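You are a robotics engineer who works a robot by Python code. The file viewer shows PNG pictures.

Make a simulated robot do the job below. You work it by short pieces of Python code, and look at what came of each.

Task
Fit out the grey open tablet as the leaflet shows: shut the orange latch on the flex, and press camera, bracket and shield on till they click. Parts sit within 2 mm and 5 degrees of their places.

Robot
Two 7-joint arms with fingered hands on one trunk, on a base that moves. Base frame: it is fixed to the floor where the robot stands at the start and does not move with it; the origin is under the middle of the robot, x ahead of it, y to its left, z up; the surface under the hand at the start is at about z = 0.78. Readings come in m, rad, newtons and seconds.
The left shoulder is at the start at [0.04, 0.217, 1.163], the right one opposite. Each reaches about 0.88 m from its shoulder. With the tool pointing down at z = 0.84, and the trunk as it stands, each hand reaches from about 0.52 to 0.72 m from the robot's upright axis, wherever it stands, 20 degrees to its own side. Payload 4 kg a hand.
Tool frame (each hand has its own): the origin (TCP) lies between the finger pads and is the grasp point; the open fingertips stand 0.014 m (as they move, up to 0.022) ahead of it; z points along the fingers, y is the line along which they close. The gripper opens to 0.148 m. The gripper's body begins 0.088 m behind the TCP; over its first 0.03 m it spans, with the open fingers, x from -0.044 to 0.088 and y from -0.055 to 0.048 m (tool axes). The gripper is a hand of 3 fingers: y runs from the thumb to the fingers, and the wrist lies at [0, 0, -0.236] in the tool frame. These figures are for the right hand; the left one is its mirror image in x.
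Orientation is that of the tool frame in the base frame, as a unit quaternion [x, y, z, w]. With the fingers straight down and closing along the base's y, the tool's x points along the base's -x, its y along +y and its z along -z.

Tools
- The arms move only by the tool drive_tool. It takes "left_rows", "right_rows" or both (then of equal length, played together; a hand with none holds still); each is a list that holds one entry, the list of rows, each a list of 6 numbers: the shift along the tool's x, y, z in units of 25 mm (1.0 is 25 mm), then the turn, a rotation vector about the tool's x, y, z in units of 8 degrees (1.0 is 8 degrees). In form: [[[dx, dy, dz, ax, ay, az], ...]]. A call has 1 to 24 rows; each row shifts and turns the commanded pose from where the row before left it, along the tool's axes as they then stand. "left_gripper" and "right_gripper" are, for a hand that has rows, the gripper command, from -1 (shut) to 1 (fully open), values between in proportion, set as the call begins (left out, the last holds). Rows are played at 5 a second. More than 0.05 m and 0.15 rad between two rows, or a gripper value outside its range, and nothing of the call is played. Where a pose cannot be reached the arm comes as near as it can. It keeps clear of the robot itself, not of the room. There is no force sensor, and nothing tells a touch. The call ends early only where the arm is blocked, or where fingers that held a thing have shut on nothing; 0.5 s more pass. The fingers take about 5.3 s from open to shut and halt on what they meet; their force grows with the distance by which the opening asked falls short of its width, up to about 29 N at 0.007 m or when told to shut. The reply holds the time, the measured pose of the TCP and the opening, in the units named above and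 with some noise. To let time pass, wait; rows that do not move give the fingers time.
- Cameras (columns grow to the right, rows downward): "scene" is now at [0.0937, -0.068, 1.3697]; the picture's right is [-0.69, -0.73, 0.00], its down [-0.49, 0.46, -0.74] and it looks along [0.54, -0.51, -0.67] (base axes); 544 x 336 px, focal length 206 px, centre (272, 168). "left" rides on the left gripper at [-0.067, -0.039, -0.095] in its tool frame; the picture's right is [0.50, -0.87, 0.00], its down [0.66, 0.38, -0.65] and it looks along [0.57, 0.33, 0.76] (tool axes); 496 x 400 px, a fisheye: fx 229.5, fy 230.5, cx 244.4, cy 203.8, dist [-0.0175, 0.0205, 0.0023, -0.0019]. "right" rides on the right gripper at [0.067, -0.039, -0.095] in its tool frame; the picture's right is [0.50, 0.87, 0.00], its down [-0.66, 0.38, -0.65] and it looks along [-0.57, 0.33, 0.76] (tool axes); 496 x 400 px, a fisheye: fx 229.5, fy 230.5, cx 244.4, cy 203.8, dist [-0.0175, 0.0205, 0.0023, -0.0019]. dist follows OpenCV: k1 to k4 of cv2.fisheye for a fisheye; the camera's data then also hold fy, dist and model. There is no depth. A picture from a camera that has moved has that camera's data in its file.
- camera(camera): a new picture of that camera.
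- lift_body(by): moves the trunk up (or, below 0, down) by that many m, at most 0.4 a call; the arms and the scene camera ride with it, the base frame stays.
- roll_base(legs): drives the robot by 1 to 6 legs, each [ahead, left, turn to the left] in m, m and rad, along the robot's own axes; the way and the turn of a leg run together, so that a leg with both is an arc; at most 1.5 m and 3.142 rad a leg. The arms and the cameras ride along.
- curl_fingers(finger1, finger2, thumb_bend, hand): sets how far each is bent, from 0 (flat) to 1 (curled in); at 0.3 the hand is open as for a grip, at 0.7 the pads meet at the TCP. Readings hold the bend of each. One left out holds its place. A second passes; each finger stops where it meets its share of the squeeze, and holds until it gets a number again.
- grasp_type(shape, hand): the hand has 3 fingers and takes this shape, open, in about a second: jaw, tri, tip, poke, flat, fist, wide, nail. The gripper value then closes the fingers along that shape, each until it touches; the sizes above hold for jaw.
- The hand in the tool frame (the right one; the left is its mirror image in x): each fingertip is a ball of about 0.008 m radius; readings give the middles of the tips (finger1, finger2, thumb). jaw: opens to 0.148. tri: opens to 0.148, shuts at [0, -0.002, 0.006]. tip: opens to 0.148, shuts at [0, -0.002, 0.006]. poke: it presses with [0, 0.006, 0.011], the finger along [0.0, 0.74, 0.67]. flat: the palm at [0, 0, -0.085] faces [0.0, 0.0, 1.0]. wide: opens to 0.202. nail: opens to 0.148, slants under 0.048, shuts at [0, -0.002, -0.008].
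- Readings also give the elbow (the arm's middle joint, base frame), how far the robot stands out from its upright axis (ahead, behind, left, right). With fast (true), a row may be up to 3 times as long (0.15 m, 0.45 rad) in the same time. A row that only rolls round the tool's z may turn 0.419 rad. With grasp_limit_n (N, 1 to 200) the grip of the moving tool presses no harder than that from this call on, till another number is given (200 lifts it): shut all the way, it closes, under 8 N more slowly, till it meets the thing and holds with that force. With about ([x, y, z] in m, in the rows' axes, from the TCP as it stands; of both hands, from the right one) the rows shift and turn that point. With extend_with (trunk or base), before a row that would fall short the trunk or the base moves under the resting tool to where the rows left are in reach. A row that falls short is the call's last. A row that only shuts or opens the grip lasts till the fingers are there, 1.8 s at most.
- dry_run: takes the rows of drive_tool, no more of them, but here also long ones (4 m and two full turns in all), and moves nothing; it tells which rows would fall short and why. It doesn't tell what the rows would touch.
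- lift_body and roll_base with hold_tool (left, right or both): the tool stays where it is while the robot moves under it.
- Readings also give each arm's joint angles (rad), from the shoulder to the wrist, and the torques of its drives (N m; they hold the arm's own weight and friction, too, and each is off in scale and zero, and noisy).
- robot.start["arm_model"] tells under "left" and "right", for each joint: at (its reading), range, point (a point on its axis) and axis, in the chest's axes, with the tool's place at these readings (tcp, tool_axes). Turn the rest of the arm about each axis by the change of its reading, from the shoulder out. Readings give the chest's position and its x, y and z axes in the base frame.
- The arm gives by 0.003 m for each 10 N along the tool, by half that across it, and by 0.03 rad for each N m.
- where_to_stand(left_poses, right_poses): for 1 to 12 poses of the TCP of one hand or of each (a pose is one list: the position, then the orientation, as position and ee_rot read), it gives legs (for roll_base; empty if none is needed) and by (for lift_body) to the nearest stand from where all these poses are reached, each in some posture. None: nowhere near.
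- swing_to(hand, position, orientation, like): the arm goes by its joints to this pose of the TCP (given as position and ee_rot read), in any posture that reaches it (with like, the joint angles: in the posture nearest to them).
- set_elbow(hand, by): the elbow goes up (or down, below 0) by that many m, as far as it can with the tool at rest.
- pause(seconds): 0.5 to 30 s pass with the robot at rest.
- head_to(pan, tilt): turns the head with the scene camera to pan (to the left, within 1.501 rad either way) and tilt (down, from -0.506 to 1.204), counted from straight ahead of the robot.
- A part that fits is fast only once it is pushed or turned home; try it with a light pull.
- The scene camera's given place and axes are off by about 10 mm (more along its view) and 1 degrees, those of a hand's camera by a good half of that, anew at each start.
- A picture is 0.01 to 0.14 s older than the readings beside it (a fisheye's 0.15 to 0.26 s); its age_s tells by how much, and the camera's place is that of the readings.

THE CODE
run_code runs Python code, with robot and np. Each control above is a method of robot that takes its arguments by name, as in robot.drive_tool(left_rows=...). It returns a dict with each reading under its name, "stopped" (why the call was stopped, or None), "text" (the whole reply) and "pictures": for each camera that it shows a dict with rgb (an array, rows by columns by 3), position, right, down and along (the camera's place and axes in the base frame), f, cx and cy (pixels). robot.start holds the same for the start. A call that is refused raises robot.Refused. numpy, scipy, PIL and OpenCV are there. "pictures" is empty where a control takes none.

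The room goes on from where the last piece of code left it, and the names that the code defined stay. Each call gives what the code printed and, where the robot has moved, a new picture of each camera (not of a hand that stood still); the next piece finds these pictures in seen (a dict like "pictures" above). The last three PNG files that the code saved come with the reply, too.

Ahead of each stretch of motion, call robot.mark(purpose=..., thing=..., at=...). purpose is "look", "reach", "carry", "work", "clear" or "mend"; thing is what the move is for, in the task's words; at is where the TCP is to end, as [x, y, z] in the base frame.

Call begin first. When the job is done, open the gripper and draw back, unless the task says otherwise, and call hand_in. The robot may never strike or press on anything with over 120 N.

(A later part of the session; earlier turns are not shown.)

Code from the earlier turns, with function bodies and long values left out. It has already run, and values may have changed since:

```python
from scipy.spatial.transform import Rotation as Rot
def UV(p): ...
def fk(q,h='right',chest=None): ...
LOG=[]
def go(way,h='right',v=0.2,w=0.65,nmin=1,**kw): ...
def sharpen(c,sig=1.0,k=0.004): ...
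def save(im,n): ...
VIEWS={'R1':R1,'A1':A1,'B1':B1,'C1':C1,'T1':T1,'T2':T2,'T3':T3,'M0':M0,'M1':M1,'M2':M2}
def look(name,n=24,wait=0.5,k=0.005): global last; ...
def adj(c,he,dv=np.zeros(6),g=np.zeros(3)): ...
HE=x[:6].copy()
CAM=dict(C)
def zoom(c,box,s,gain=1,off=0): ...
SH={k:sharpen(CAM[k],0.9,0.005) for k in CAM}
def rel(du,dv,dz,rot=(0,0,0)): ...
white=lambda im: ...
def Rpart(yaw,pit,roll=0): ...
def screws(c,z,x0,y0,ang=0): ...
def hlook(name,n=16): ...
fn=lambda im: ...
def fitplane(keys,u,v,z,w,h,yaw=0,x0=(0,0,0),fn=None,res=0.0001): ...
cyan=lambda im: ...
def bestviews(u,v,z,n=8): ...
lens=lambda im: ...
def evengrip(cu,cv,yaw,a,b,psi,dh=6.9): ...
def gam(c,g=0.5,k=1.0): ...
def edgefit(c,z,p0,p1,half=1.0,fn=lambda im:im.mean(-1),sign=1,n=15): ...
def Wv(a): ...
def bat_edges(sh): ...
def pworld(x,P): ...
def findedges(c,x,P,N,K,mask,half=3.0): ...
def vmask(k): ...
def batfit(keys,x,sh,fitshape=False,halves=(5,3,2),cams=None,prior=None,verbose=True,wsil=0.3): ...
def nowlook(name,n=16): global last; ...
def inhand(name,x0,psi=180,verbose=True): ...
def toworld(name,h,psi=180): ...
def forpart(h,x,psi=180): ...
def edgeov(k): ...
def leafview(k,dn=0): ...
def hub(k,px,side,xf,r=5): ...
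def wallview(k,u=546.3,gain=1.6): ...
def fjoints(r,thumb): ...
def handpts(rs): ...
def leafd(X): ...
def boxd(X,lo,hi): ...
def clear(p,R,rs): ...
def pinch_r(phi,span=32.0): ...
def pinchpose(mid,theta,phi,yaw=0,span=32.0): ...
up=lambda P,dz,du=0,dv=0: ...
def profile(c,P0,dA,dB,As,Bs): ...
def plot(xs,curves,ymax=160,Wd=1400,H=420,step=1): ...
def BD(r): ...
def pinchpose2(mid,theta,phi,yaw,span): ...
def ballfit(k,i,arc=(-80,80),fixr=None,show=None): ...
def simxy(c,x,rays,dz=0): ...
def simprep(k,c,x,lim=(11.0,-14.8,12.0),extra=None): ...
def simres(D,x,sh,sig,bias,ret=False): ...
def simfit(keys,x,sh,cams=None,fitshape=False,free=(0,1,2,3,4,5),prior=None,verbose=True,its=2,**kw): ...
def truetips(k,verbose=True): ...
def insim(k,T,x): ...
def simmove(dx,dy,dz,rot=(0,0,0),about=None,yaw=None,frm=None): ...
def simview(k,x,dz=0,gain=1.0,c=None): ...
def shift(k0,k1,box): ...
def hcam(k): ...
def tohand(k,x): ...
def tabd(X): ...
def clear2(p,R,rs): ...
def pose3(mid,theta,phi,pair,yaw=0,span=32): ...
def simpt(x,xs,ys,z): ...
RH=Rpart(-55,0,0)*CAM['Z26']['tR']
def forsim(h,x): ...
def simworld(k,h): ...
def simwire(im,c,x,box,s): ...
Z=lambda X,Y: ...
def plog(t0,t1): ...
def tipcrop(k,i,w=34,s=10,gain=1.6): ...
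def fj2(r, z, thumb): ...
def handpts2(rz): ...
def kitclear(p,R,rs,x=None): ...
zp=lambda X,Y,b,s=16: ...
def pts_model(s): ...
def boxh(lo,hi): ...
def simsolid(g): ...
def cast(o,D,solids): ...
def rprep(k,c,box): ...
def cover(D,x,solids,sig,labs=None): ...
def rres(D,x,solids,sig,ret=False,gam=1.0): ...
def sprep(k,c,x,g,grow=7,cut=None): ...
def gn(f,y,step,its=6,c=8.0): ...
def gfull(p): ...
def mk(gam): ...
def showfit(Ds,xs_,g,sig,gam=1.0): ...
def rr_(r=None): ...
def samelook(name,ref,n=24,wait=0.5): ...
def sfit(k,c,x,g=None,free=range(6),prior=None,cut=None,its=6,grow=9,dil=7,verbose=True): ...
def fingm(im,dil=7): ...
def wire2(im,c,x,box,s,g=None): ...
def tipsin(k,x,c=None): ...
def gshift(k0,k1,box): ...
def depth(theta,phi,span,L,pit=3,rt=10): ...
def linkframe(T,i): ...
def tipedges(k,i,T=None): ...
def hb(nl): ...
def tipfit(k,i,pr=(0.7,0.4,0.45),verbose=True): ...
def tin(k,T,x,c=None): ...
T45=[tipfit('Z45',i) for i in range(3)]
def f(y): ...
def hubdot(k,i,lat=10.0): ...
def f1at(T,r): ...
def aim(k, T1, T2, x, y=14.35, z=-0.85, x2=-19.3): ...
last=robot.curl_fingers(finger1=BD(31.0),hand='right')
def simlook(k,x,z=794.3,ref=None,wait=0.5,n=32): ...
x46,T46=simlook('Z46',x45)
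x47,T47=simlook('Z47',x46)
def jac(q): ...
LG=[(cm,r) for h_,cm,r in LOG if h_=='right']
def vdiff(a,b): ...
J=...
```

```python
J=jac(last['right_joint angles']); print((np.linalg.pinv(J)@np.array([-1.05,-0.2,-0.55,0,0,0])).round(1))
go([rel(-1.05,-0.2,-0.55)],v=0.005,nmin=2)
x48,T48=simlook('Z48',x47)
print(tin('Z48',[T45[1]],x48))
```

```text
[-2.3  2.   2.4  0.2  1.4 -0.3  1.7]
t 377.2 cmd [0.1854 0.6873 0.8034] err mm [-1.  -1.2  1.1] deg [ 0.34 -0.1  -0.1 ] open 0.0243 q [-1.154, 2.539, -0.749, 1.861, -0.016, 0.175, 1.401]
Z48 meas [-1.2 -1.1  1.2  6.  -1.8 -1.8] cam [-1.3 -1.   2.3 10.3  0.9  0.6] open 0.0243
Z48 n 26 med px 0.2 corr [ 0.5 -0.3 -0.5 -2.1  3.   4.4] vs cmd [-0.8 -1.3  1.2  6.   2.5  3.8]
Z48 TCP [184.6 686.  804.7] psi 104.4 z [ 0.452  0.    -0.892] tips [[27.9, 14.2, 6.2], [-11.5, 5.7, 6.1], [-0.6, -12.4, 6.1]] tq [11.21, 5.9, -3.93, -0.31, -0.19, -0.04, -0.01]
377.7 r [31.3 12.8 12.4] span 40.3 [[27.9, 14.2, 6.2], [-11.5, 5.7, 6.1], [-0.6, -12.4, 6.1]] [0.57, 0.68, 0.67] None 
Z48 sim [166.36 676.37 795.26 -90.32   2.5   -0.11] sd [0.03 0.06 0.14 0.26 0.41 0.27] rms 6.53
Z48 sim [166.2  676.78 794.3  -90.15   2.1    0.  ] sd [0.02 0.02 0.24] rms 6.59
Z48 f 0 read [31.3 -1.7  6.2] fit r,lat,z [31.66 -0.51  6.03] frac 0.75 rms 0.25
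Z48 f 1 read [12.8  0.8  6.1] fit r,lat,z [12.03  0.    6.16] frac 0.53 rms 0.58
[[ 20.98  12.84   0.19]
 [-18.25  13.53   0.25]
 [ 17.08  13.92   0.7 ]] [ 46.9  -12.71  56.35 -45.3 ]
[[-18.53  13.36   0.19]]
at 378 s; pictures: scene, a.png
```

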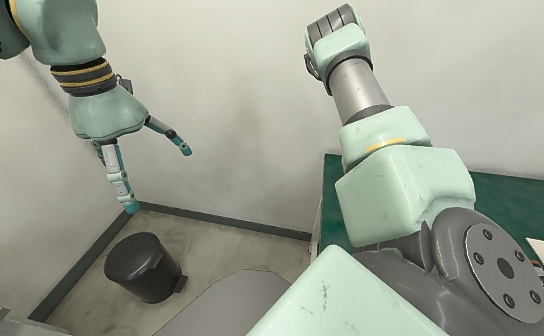

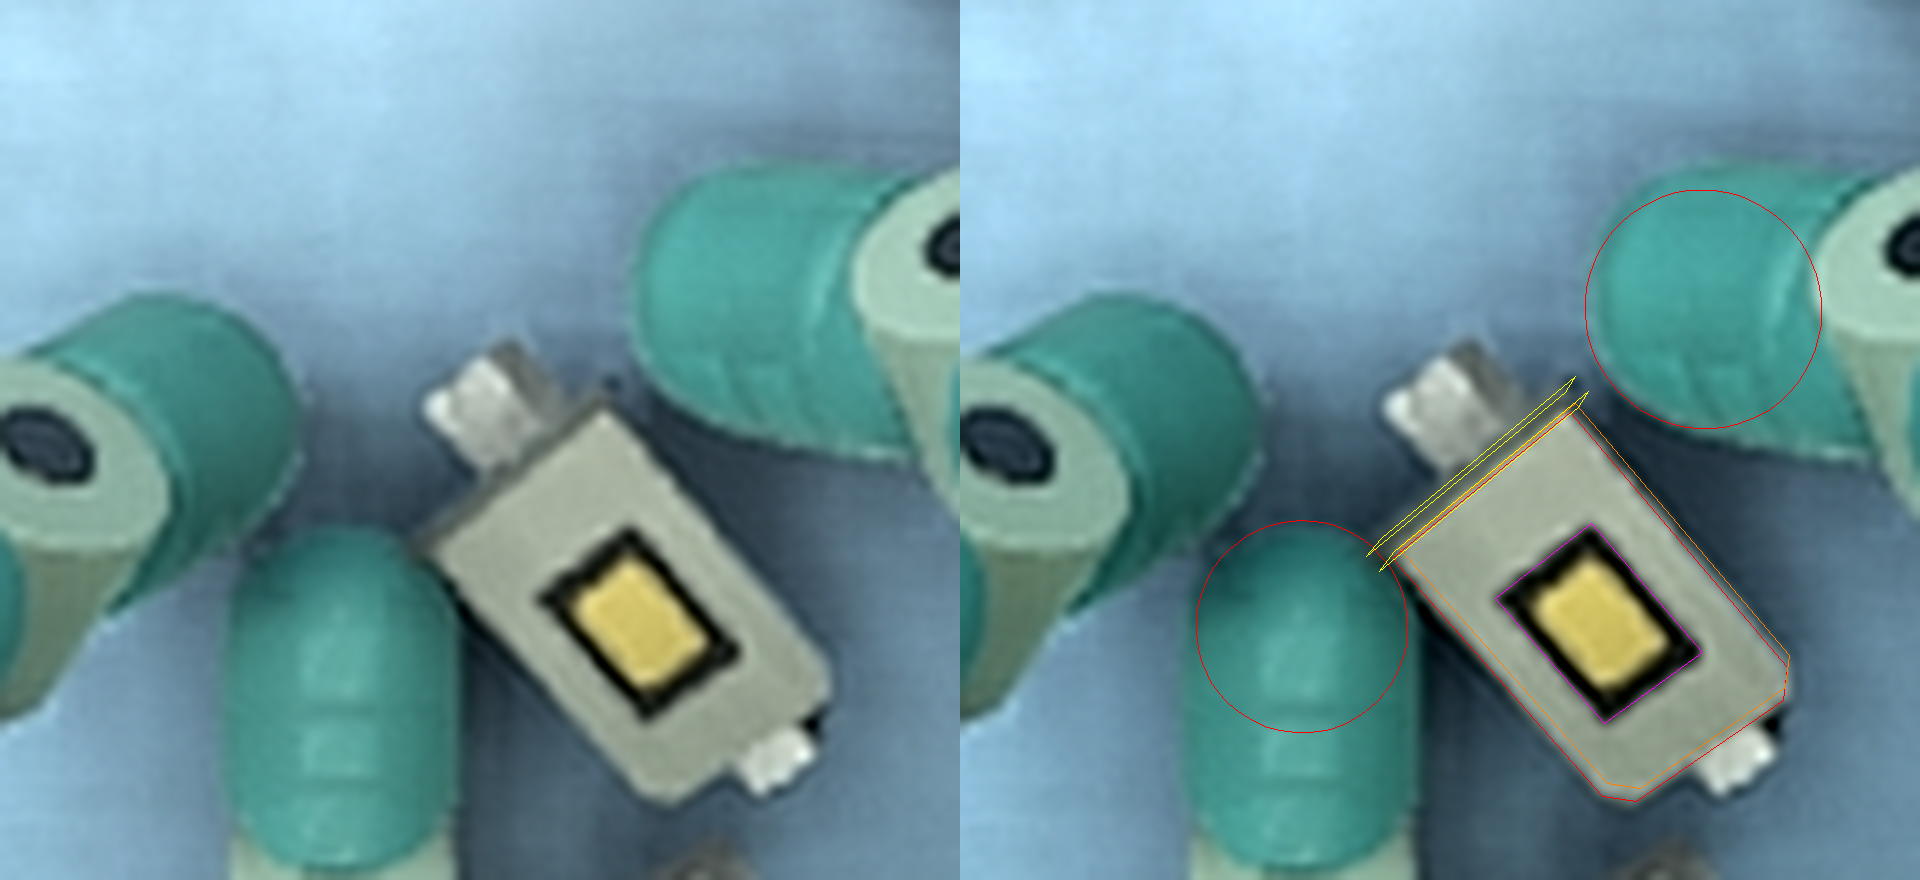

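```python
print((np.linalg.pinv(J)@np.array([0.55,0.1,-0.8,0,0,0])).round(1))
go([rel(0.55,0.1,-0.8)],v=0.005,nmin=1)
x49,T49=simlook('Z49',x48)
print(tin('Z49',[T45[1]],x49))
```

```text
[-2.1 -2.   1.1 -1.7  0.1 -1.1  0.1]
t 378.3 cmd [0.1859 0.6874 0.8026] err mm [-1.1 -1.2  1.6] deg [ 0.42 -0.08  0.03] open 0.0243 q [-1.154, 2.536, -0.749, 1.859, -0.017, 0.176, 1.4]
Z49 meas [-1.4 -1.   1.4  3.2  1.5 -2.5] cam [-0.9  0.5  0.9  7.5  1.9  0.2] open 0.0243
Z49 n 32 med px 0.2 corr [ 0.4 -0.9  0.1  2.8  1.3  2.7] vs cmd [-0.7 -1.2  1.2  8.2  3.1  1.6]
Z49 TCP [185.2 686.2 803.9] psi 104.2 z [ 0.451  0.001 -0.892] tips [[28.6, 14.7, 6.8], [-11.5, 5.7, 6.1], [-0.6, -12.4, 6.1]] tq [10.63, 5.47, -3.66, -0.46, -0.14, -0.18, -0.04]
378.8 r [32.2 12.8 12.4] span 41.1 [[28.6, 14.7, 6.8], [-11.5, 5.7, 6.1], [-0.6, -12.4, 6.1]] [0.57, 0.68, 0.67] None 
Z49 sim [166.52 676.48 795.09 -90.92   2.2   -0.12] sd [0.02 0.04 0.1  0.19 0.28 0.24] rms 5.08
Z49 sim [166.39 676.81 794.3  -90.95   2.1    0.  ] sd [0.02 0.02 0.18] rms 5.08
Z49 f 0 read [32.1 -1.6  6.8] fit r,lat,z [31.86 -0.41  6.16] frac 0.86 rms 0.28
Z49 f 1 read [12.8  0.8  6.1] fit r,lat,z [12.01  0.07  6.15] frac 0.59 rms 0.58
[[ 20.7   13.4   -0.9 ]
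 [-18.73  13.77  -0.53]
 [ 16.6   14.48  -0.36]] [ 47.12 -12.67  56.44 -45.29]
[[-18.98  13.54  -0.63]]
at 379 s; pictures: scene, a.png
```

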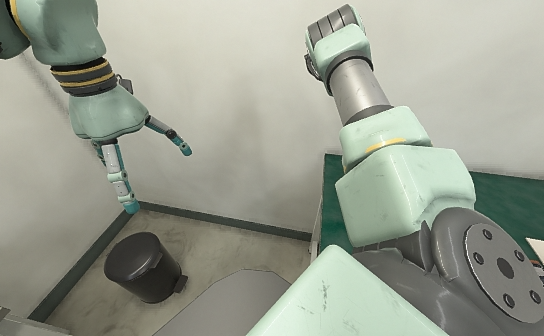

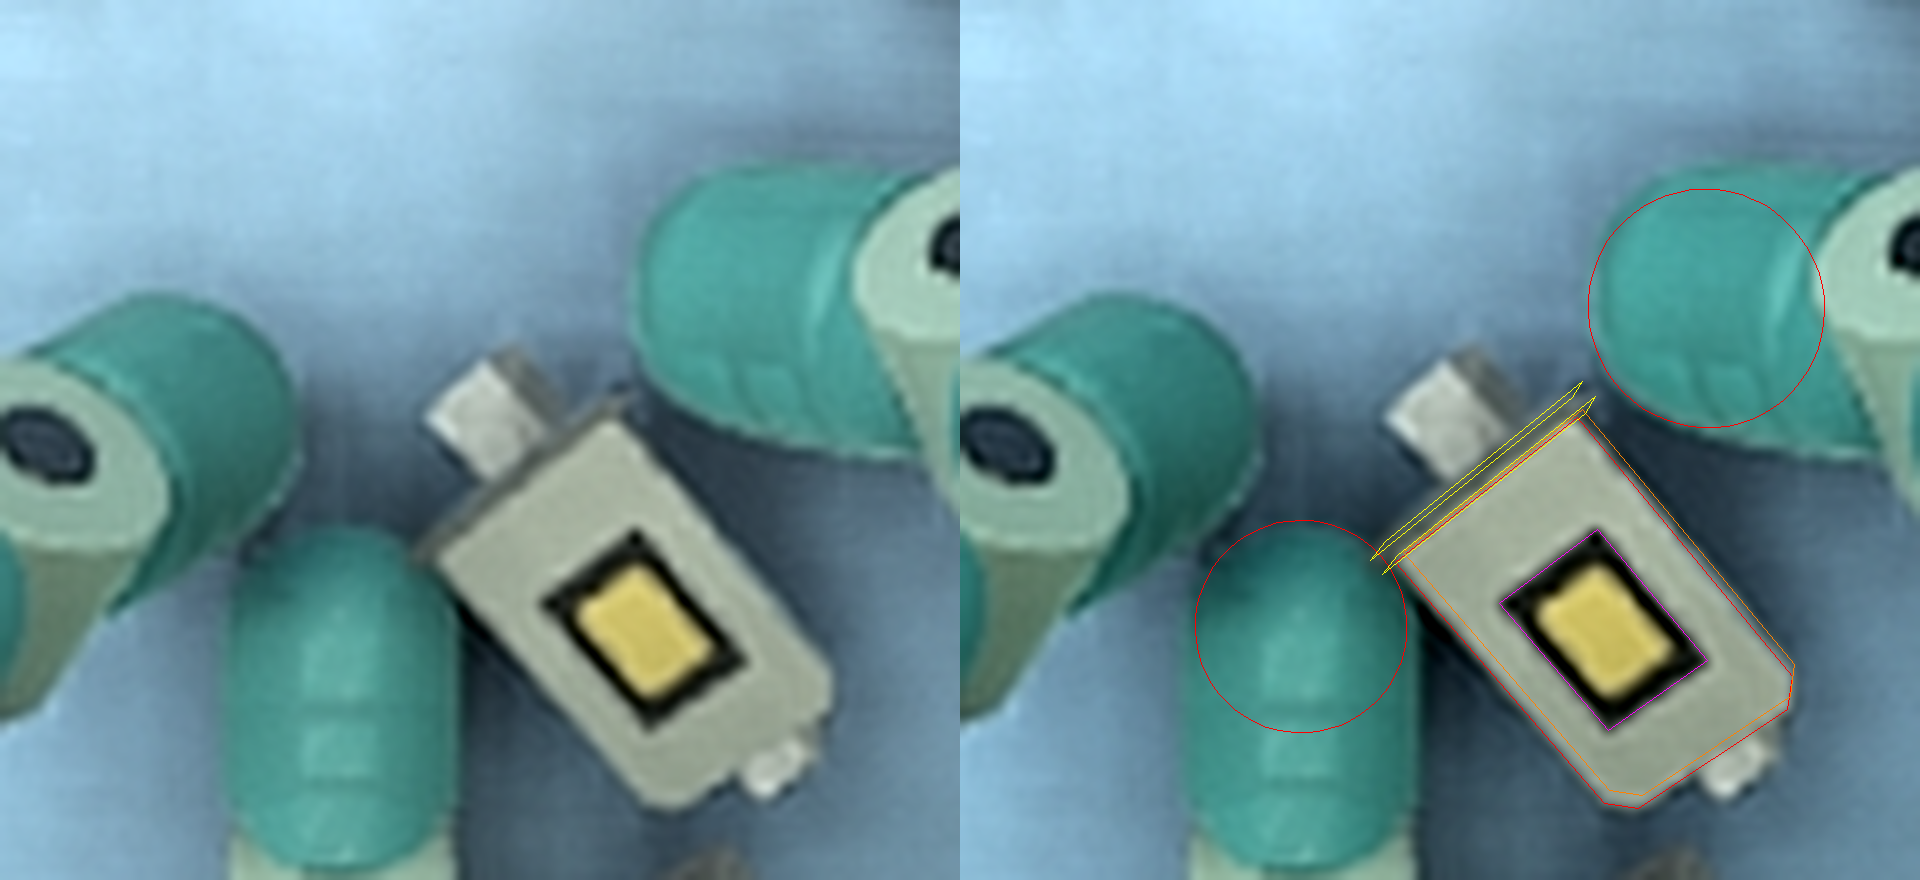

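```python
print((np.linalg.pinv(J)@np.array([0.5,0.3,-0.05,0,0,0])).round(1))
go([rel(0.5,0.3,-0.05)],v=0.005,nmin=1)
x50,T50=simlook('Z50',x49)
print(tin('Z50',[T45[1],f1at(T50[0],29.3)],x50))
save(simview('Z50',x50,-0.8,1.5),'b')
```

```text
[ 0.1 -1.4 -0.5 -1.4 -0.6  0.6 -0.8]
t 379.3 cmd [0.1864 0.6877 0.8026] err mm [-1.4 -0.8 -0.1] deg [ 0.18  0.09 -0.14] open 0.0242 q [-1.155, 2.534, -0.747, 1.854, -0.019, 0.183, 1.398]
Z50 meas [-0.9 -0.5 -0.1  3.2  1.5 -2.5] cam [-1.1 -0.3  1.6  5.4  1.5  0.4] open 0.0242
Z50 n 30 med px 0.19 corr [ 0.2 -0.8  0.2  0.3  2.   2.6] vs cmd [-0.8 -1.2  1.   4.6  3.5  1.6]
Z50 TCP [185.6 686.5 803.6] psi 104.3 z [ 0.451 -0.002 -0.893] tips [[28.6, 14.7, 6.8], [-11.5, 5.7, 6.1], [-0.6, -12.4, 6.1]] tq [11.26, 5.06, -3.55, -0.56, -0.23, -0.23, -0.02]
379.8 r [32.2 12.8 12.4] span 41.1 [[28.6, 14.7, 6.8], [-11.5, 5.7, 6.1], [-0.6, -12.4, 6.1]] [0.57, 0.68, 0.67] None 
Z50 sim [166.54 676.52 795.08 -91.19   3.45  -0.18] sd [0.02 0.04 0.1  0.21 0.33 0.22] rms 5.12
Z50 sim [166.41 676.84 794.3  -90.81   2.1    0.  ] sd [0.02 0.02 0.17] rms 5.18
Z50 f 0 read [32.1 -1.6  6.8] fit r,lat,z [31.54 -0.49  6.24] frac 0.84 rms 0.18
Z50 f 1 read [12.8  0.8  6.1] fit r,lat,z [12.01  0.22  6.2 ] frac 0.53 rms 0.61
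[[ 20.22  13.9   -1.05]
 [-19.03  14.29  -0.83]
 [ 16.42  14.91  -0.57]] [ 47.   -12.59  56.45 -45.24]
[[-19.18  13.95  -0.93]
 [ 18.05  14.48  -0.78]]
at 380 s; pictures: scene, a.png, b.png
```

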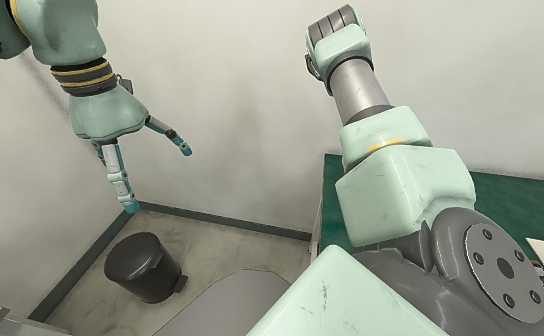

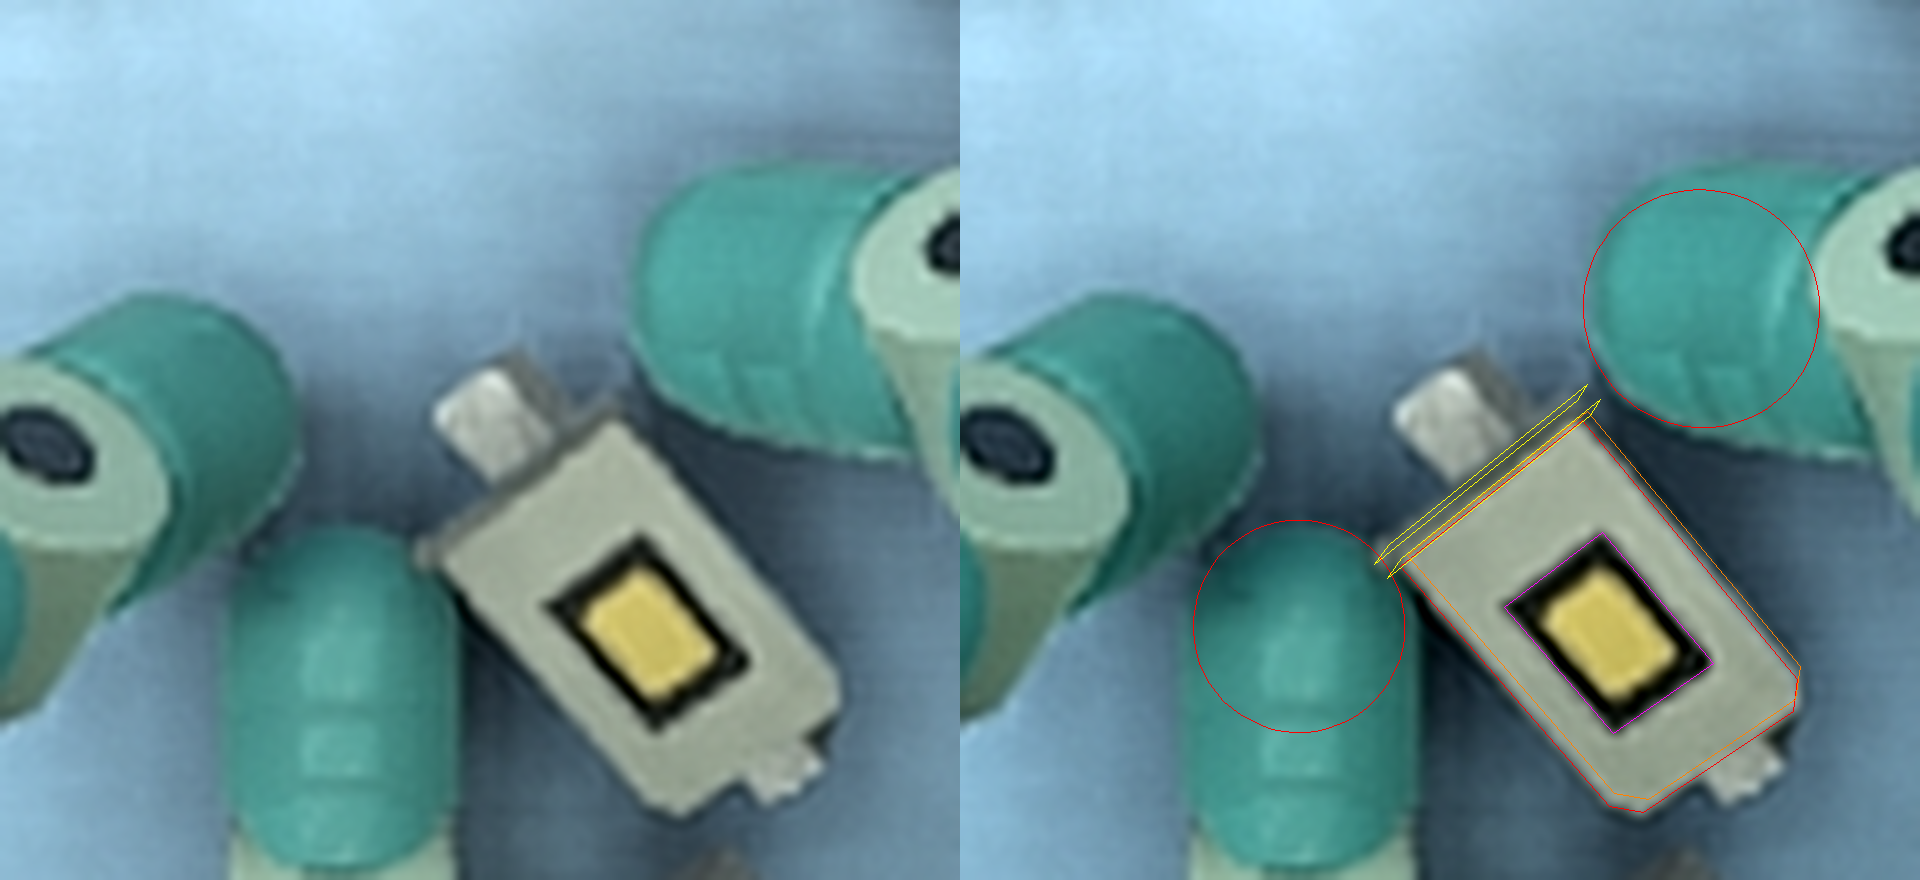

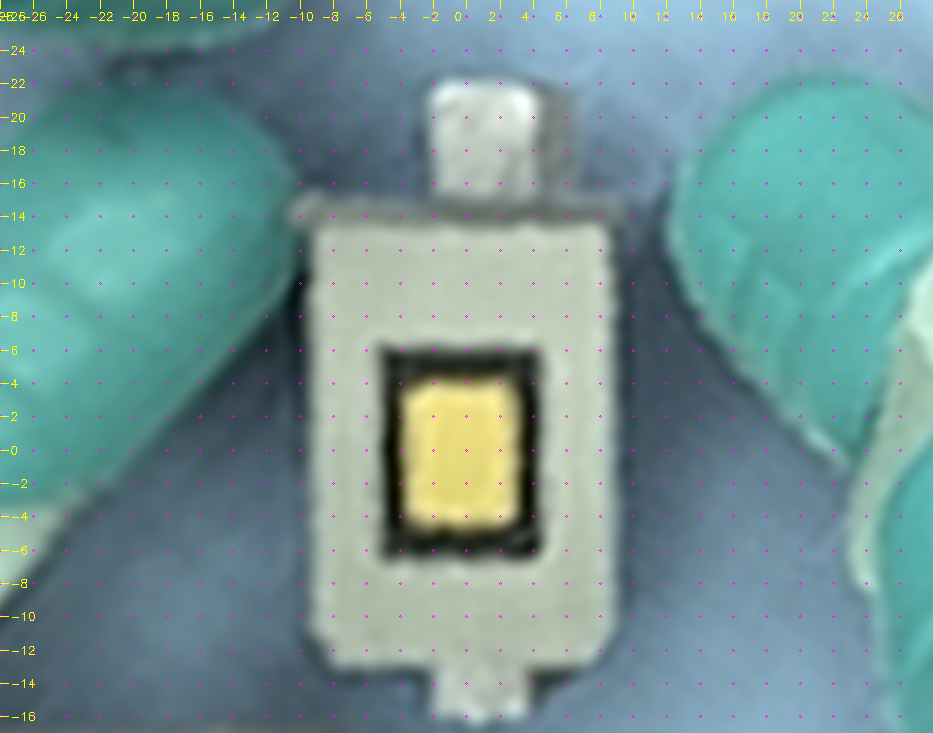

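```python
last=robot.curl_fingers(finger1=BD(26.6),hand='right'); rr_()
x51,T51=simlook('Z51',x50,ref='Z50',wait=0.6)
print(tin('Z51',[T45[1]],x51)); print('f2 hub shift',gshift('Z50','Z51',(226,232,260,258)))
save(simview('Z51',x51,-0.8,1.5),'b')
```

```text
380.7 r [30.5 12.8 12.4] span 39.1 [[26.4, 15.2, 6.7], [-11.5, 5.7, 6.1], [-0.6, -12.4, 6.1]] [0.58, 0.68, 0.67] None 
Z51 meas [-1.6 -0.8  0.7  0.8  1.6 -1. ] cam [-0.9 -2.6  0.6  4.1  2.  -0.9] open 0.0235
381.3 r [30.5 12.8 12.4] span 39.1 [[26.4, 15.2, 6.7], [-11.5, 5.7, 6.1], [-0.6, -12.4, 6.1]] [0.58, 0.68, 0.67] None 
Z51 sim [166.54 677.37 795.24 -90.99   3.03  -0.07] sd [0.02 0.05 0.11 0.21 0.34 0.21] rms 5.32
Z51 sim [166.39 677.77 794.3  -90.7    2.1    0.  ] sd [0.02 0.02 0.18] rms 5.4
Z51 f 0 read [30.5 -0.   6.7] fit r,lat,z [30.64 -0.19  6.35] frac 0.82 rms 0.19
Z51 f 1 read [12.8  0.8  6.1] fit r,lat,z [12.03  0.3   6.2 ] frac 0.51 rms 0.59
[[ 20.22  13.9   -1.17]
 [-18.15  14.39  -0.81]
 [ 17.29  14.69  -0.79]] [ 46.35 -12.67  56.02 -45.34]
[[-18.22  14.01  -0.93]]
f2 hub shift [-0.01 -0.01]
at 381 s; pictures: scene, a.png, b.png
```

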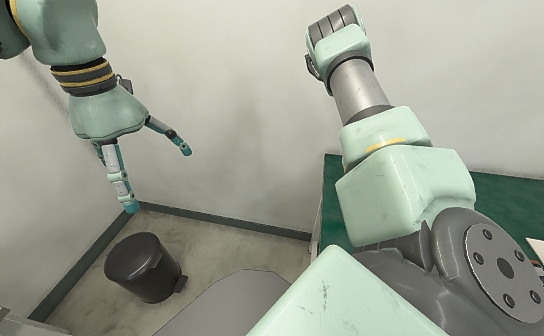

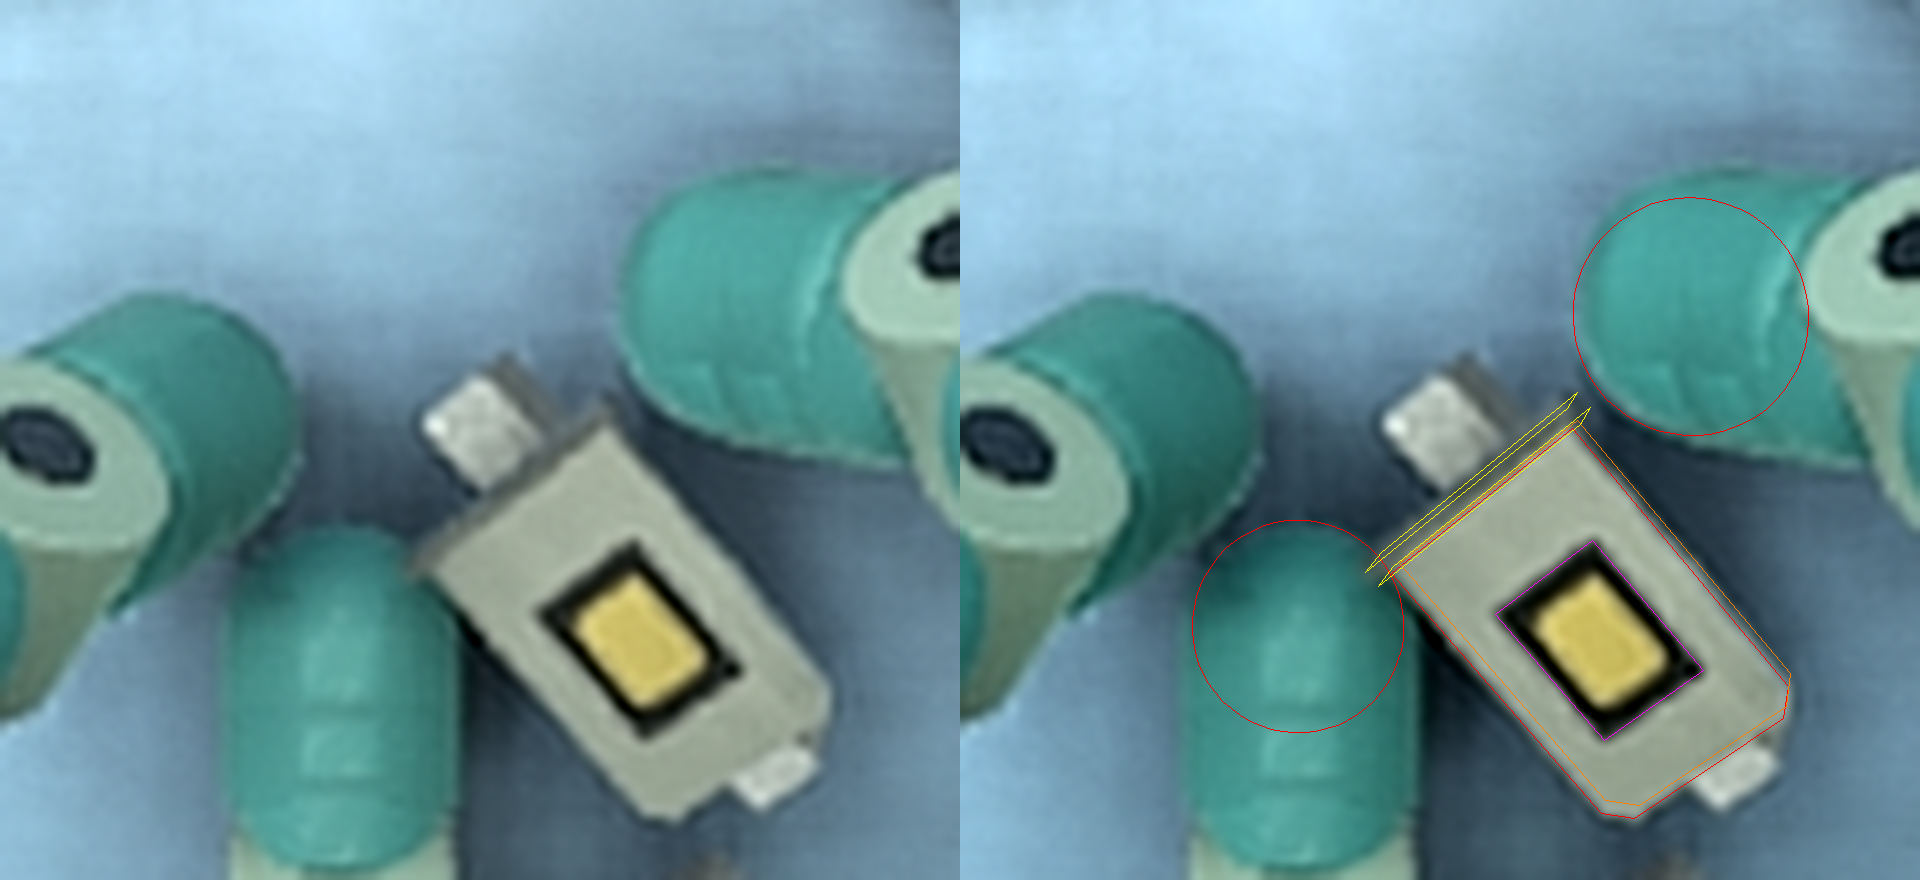

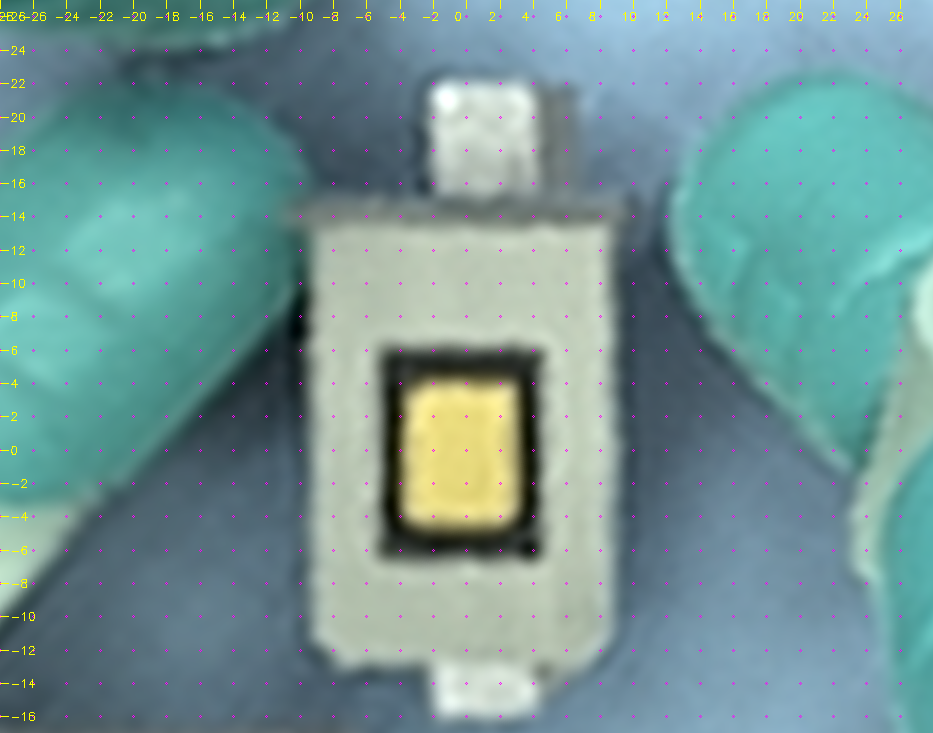

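```python
last=robot.curl_fingers(finger1=BD(29.8),hand='right'); rr_()
print((np.linalg.pinv(J)@np.array([0.0,0.2,0.9,0,0,0])).round(1))
go([rel(0.0,0.2,0.9)],v=0.005,nmin=1)
x52,T52=simlook('Z52',x50)
print(tin('Z52',[T45[1],f1at(T52[0],28.8)],x52))
save(simview('Z52',x52,-0.8,1.5),'b')
```

```text
382.2 r [29.7 12.8 12.4] span 38.3 [[25.7, 14.8, 6.3], [-11.5, 5.7, 6.1], [-0.6, -12.4, 6.1]] [0.58, 0.68, 0.67] None 
[ 2.6  0.7 -1.9  0.5 -0.9  1.8 -1. ]
t 382.5 cmd [0.1864 0.6879 0.8035] err mm [-1.4 -1.  -0.1] deg [ 0.05  0.09 -0.06] open 0.0226 q [-1.155, 2.534, -0.747, 1.854, -0.021, 0.185, 1.396]
Z52 meas [ 0.4 -0.1  0.4  2.7  1.5 -0.5] cam [-0.6 -1.   1.   4.2  1.8 -1.6] open 0.0227
Z52 n 14 med px 0.16 corr [-0.7 -0.9 -1.  -0.5 -6.5  0.7] vs cmd [-0.8 -1.5 -0.3  2.9 -4.9 -0.4]
Z52 TCP [185.6 686.4 803.2] psi 104.3 z [ 0.458 -0.004 -0.889] tips [[24.6, 16.3, 6.3], [-11.5, 5.7, 6.1], [-0.6, -12.4, 6.1]] tq [11.66, 6.4, -3.82, -0.41, -0.16, -0.08, 0.01]
383.0 r [29.5 12.8 12.4] span 37.6 [[24.6, 16.3, 6.3], [-11.5, 5.7, 6.1], [-0.6, -12.4, 6.1]] [0.58, 0.68, 0.67] None 
Z52 sim [166.45 676.98 793.81 -91.73   3.42   0.3 ] sd [0.02 0.05 0.1  0.21 0.37 0.26] rms 5.11
Z52 sim [166.53 676.78 794.3  -91.33   2.1    0.  ] sd [0.02 0.02 0.17] rms 5.13
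Z52 f 0 read [29.5  1.8  6.3] fit r,lat,z [29.8   0.73  5.84] frac 0.63 rms 0.63
Z52 f 1 read [12.8  0.8  6.1] fit r,lat,z [12.1   0.02  6.15] frac 0.49 rms 0.69
[[ 18.14  13.18  -1.38]
 [-19.02  13.87  -1.31]
 [ 16.01  13.72  -1.11]] [ 45.4  -13.98  55.57 -45.36]
[[-19.24  13.73  -1.37]
 [ 17.16  13.43  -1.25]]
at 383 s; pictures: scene, a.png, b.png
```

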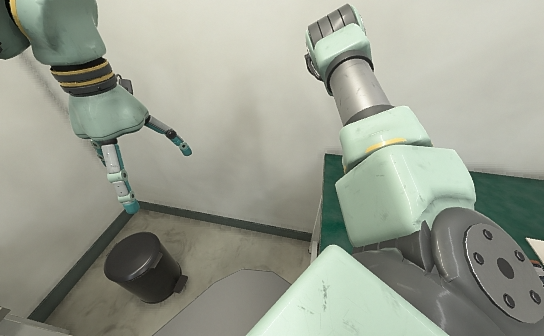

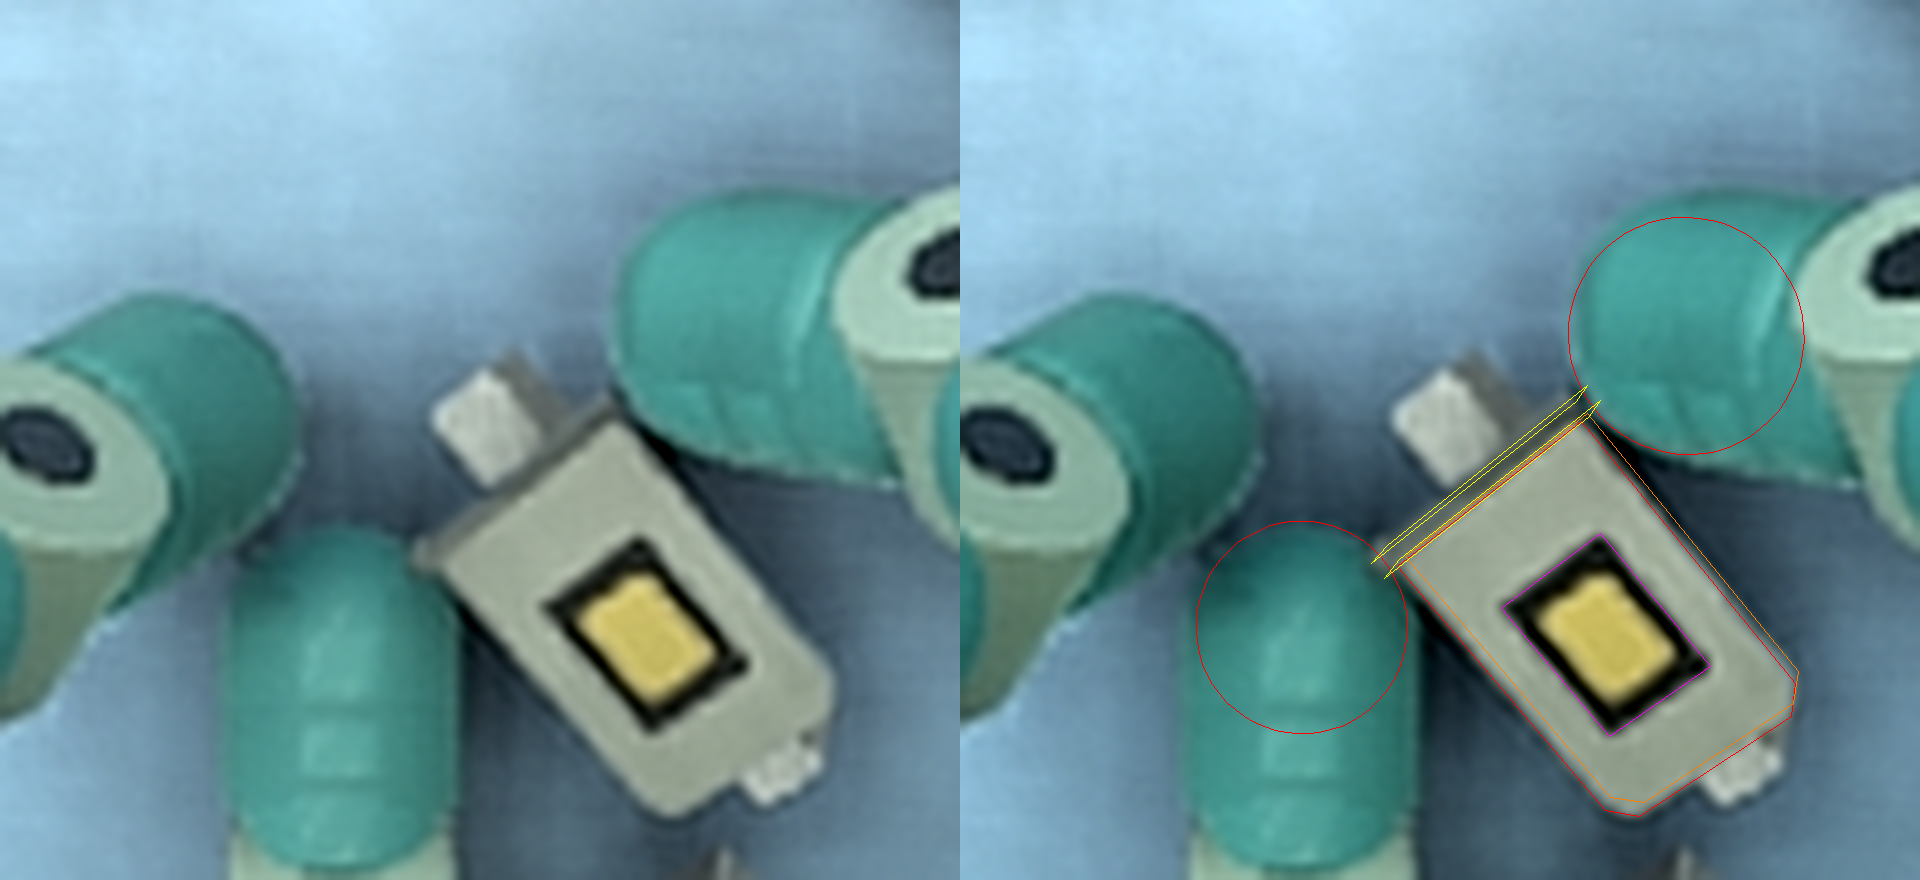

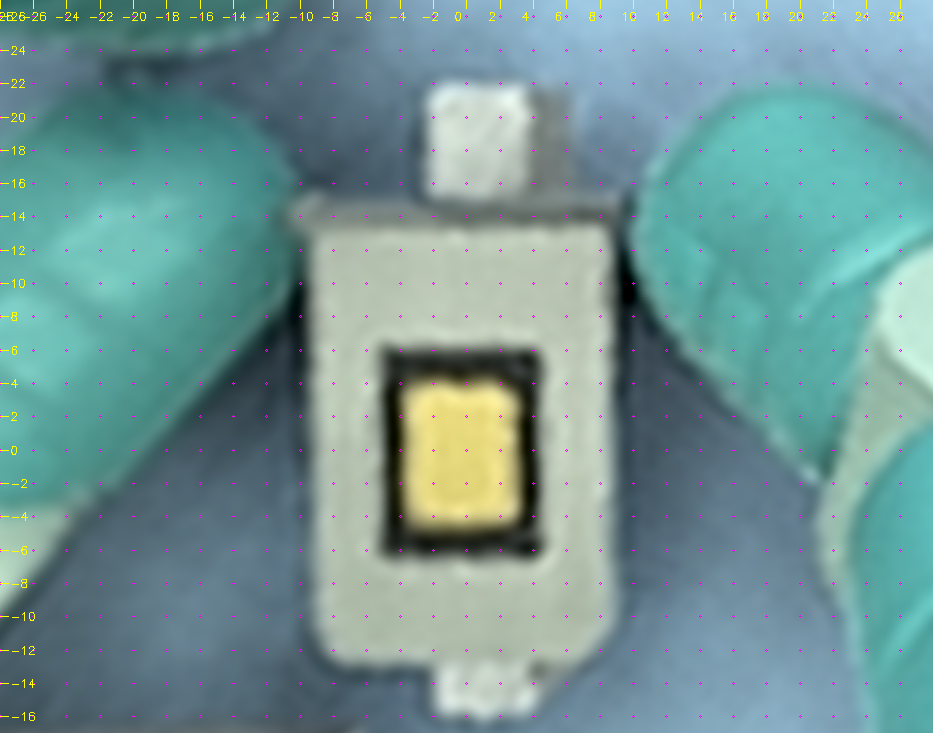

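```python
def simlook(k,x,dz=-0.4,wait=0.5,n=32,f2=True):
    hl=VIEWS.get(k); look(k,n,wait) if wait else nowlook(k,n)
    CAM[k]=adj(VIEWS[k],HE); SH[k]=sharpen(CAM[k],0.9,0.004); rr_(); c=hcam(k)
    hf,_=sfit(k,c,x); o=UV(c['position'])*1000; d=hf[:3]-o; d/=np.linalg.norm(d); hf[:3]-=d*dz/0.92
    T=[tipfit(k,i) for i in range(2)]; print('tips in tray',tin(k,T,hf,c).tolist(),hubdot(k,0),'f2 shift',gshift('Z45',k,(226,215,260,258)))
    w=simworld(k,hf); print('world',w.round(2))
    box=(200,130,320,240); save(np.hstack([zoom(SH[k],box,7,1.4,10)[:733],simview(k,w,-0.8,1.5)[:733]]),'a')
    return hf,T
print(hcam('Z52')['tp'],hcam('Z52')['tR'].as_quat(),RH.as_quat())
print((np.linalg.pinv(J)@np.array([0.6,0,0,0,0,0])).round(1))
h52=tohand('Z52',[166.45,676.98,793.81,-91.5,2.5,0]); print(h52.round(2))
go([rel(0.6,0,0)],v=0.005,nmin=1)
h53,T53=simlook('Z53',h52)
```

```text
[0. 0. 0.] [ 0.6172 -0.7868  0.0026  0.    ] [ 0.6172 -0.7868  0.0026  0.    ]
[ 0.4 -1.4 -0.7 -0.1 -0.4 -0.6 -0.6]
[  4.38 -22.94   0.31 -14.6  -24.5   -0.62]
t 383.5 cmd [0.187  0.6879 0.8035] err mm [0.2 0.1 0.4] deg [ 0.16  0.11 -0.03] open 0.0227 q [-1.154, 2.532, -0.749, 1.852, -0.021, 0.188, 1.395]
Z53 meas [-1.9  0.3  0.3  0.8  1.6 -1. ] cam [-2.2 -0.2  0.7  3.3  1.5 -1.2] open 0.0228
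384.0 r [29.5 12.8 12.4] span 37.6 [[24.6, 16.3, 6.3], [-11.5, 5.7, 6.1], [-0.6, -12.4, 6.1]] [0.58, 0.68, 0.67] None 
Z53 sim [  5.36 -22.79   1.58 -13.69 -23.09  -1.18] sd [0.05 0.04 0.07 0.23 0.36 0.32] rms 5.11
Z53 f 0 read [29.5  1.8  6.3] fit r,lat,z [29.54  1.51  5.4 ] frac 0.69 rms 0.5
Z53 f 1 read [12.8  0.8  6.1] fit r,lat,z [12.14  0.18  6.2 ] frac 0.49 rms 0.65
tips in tray [[17.22, 12.49, -2.37], [-19.59, 14.5, -1.88]] [ 45.25 -14.99  55.24 -45.54] f2 shift [-0.04 -0.01]
world [165.4  677.83 795.63 -90.71   3.55  -1.03]
at 384 s; pictures: scene, a.png
```

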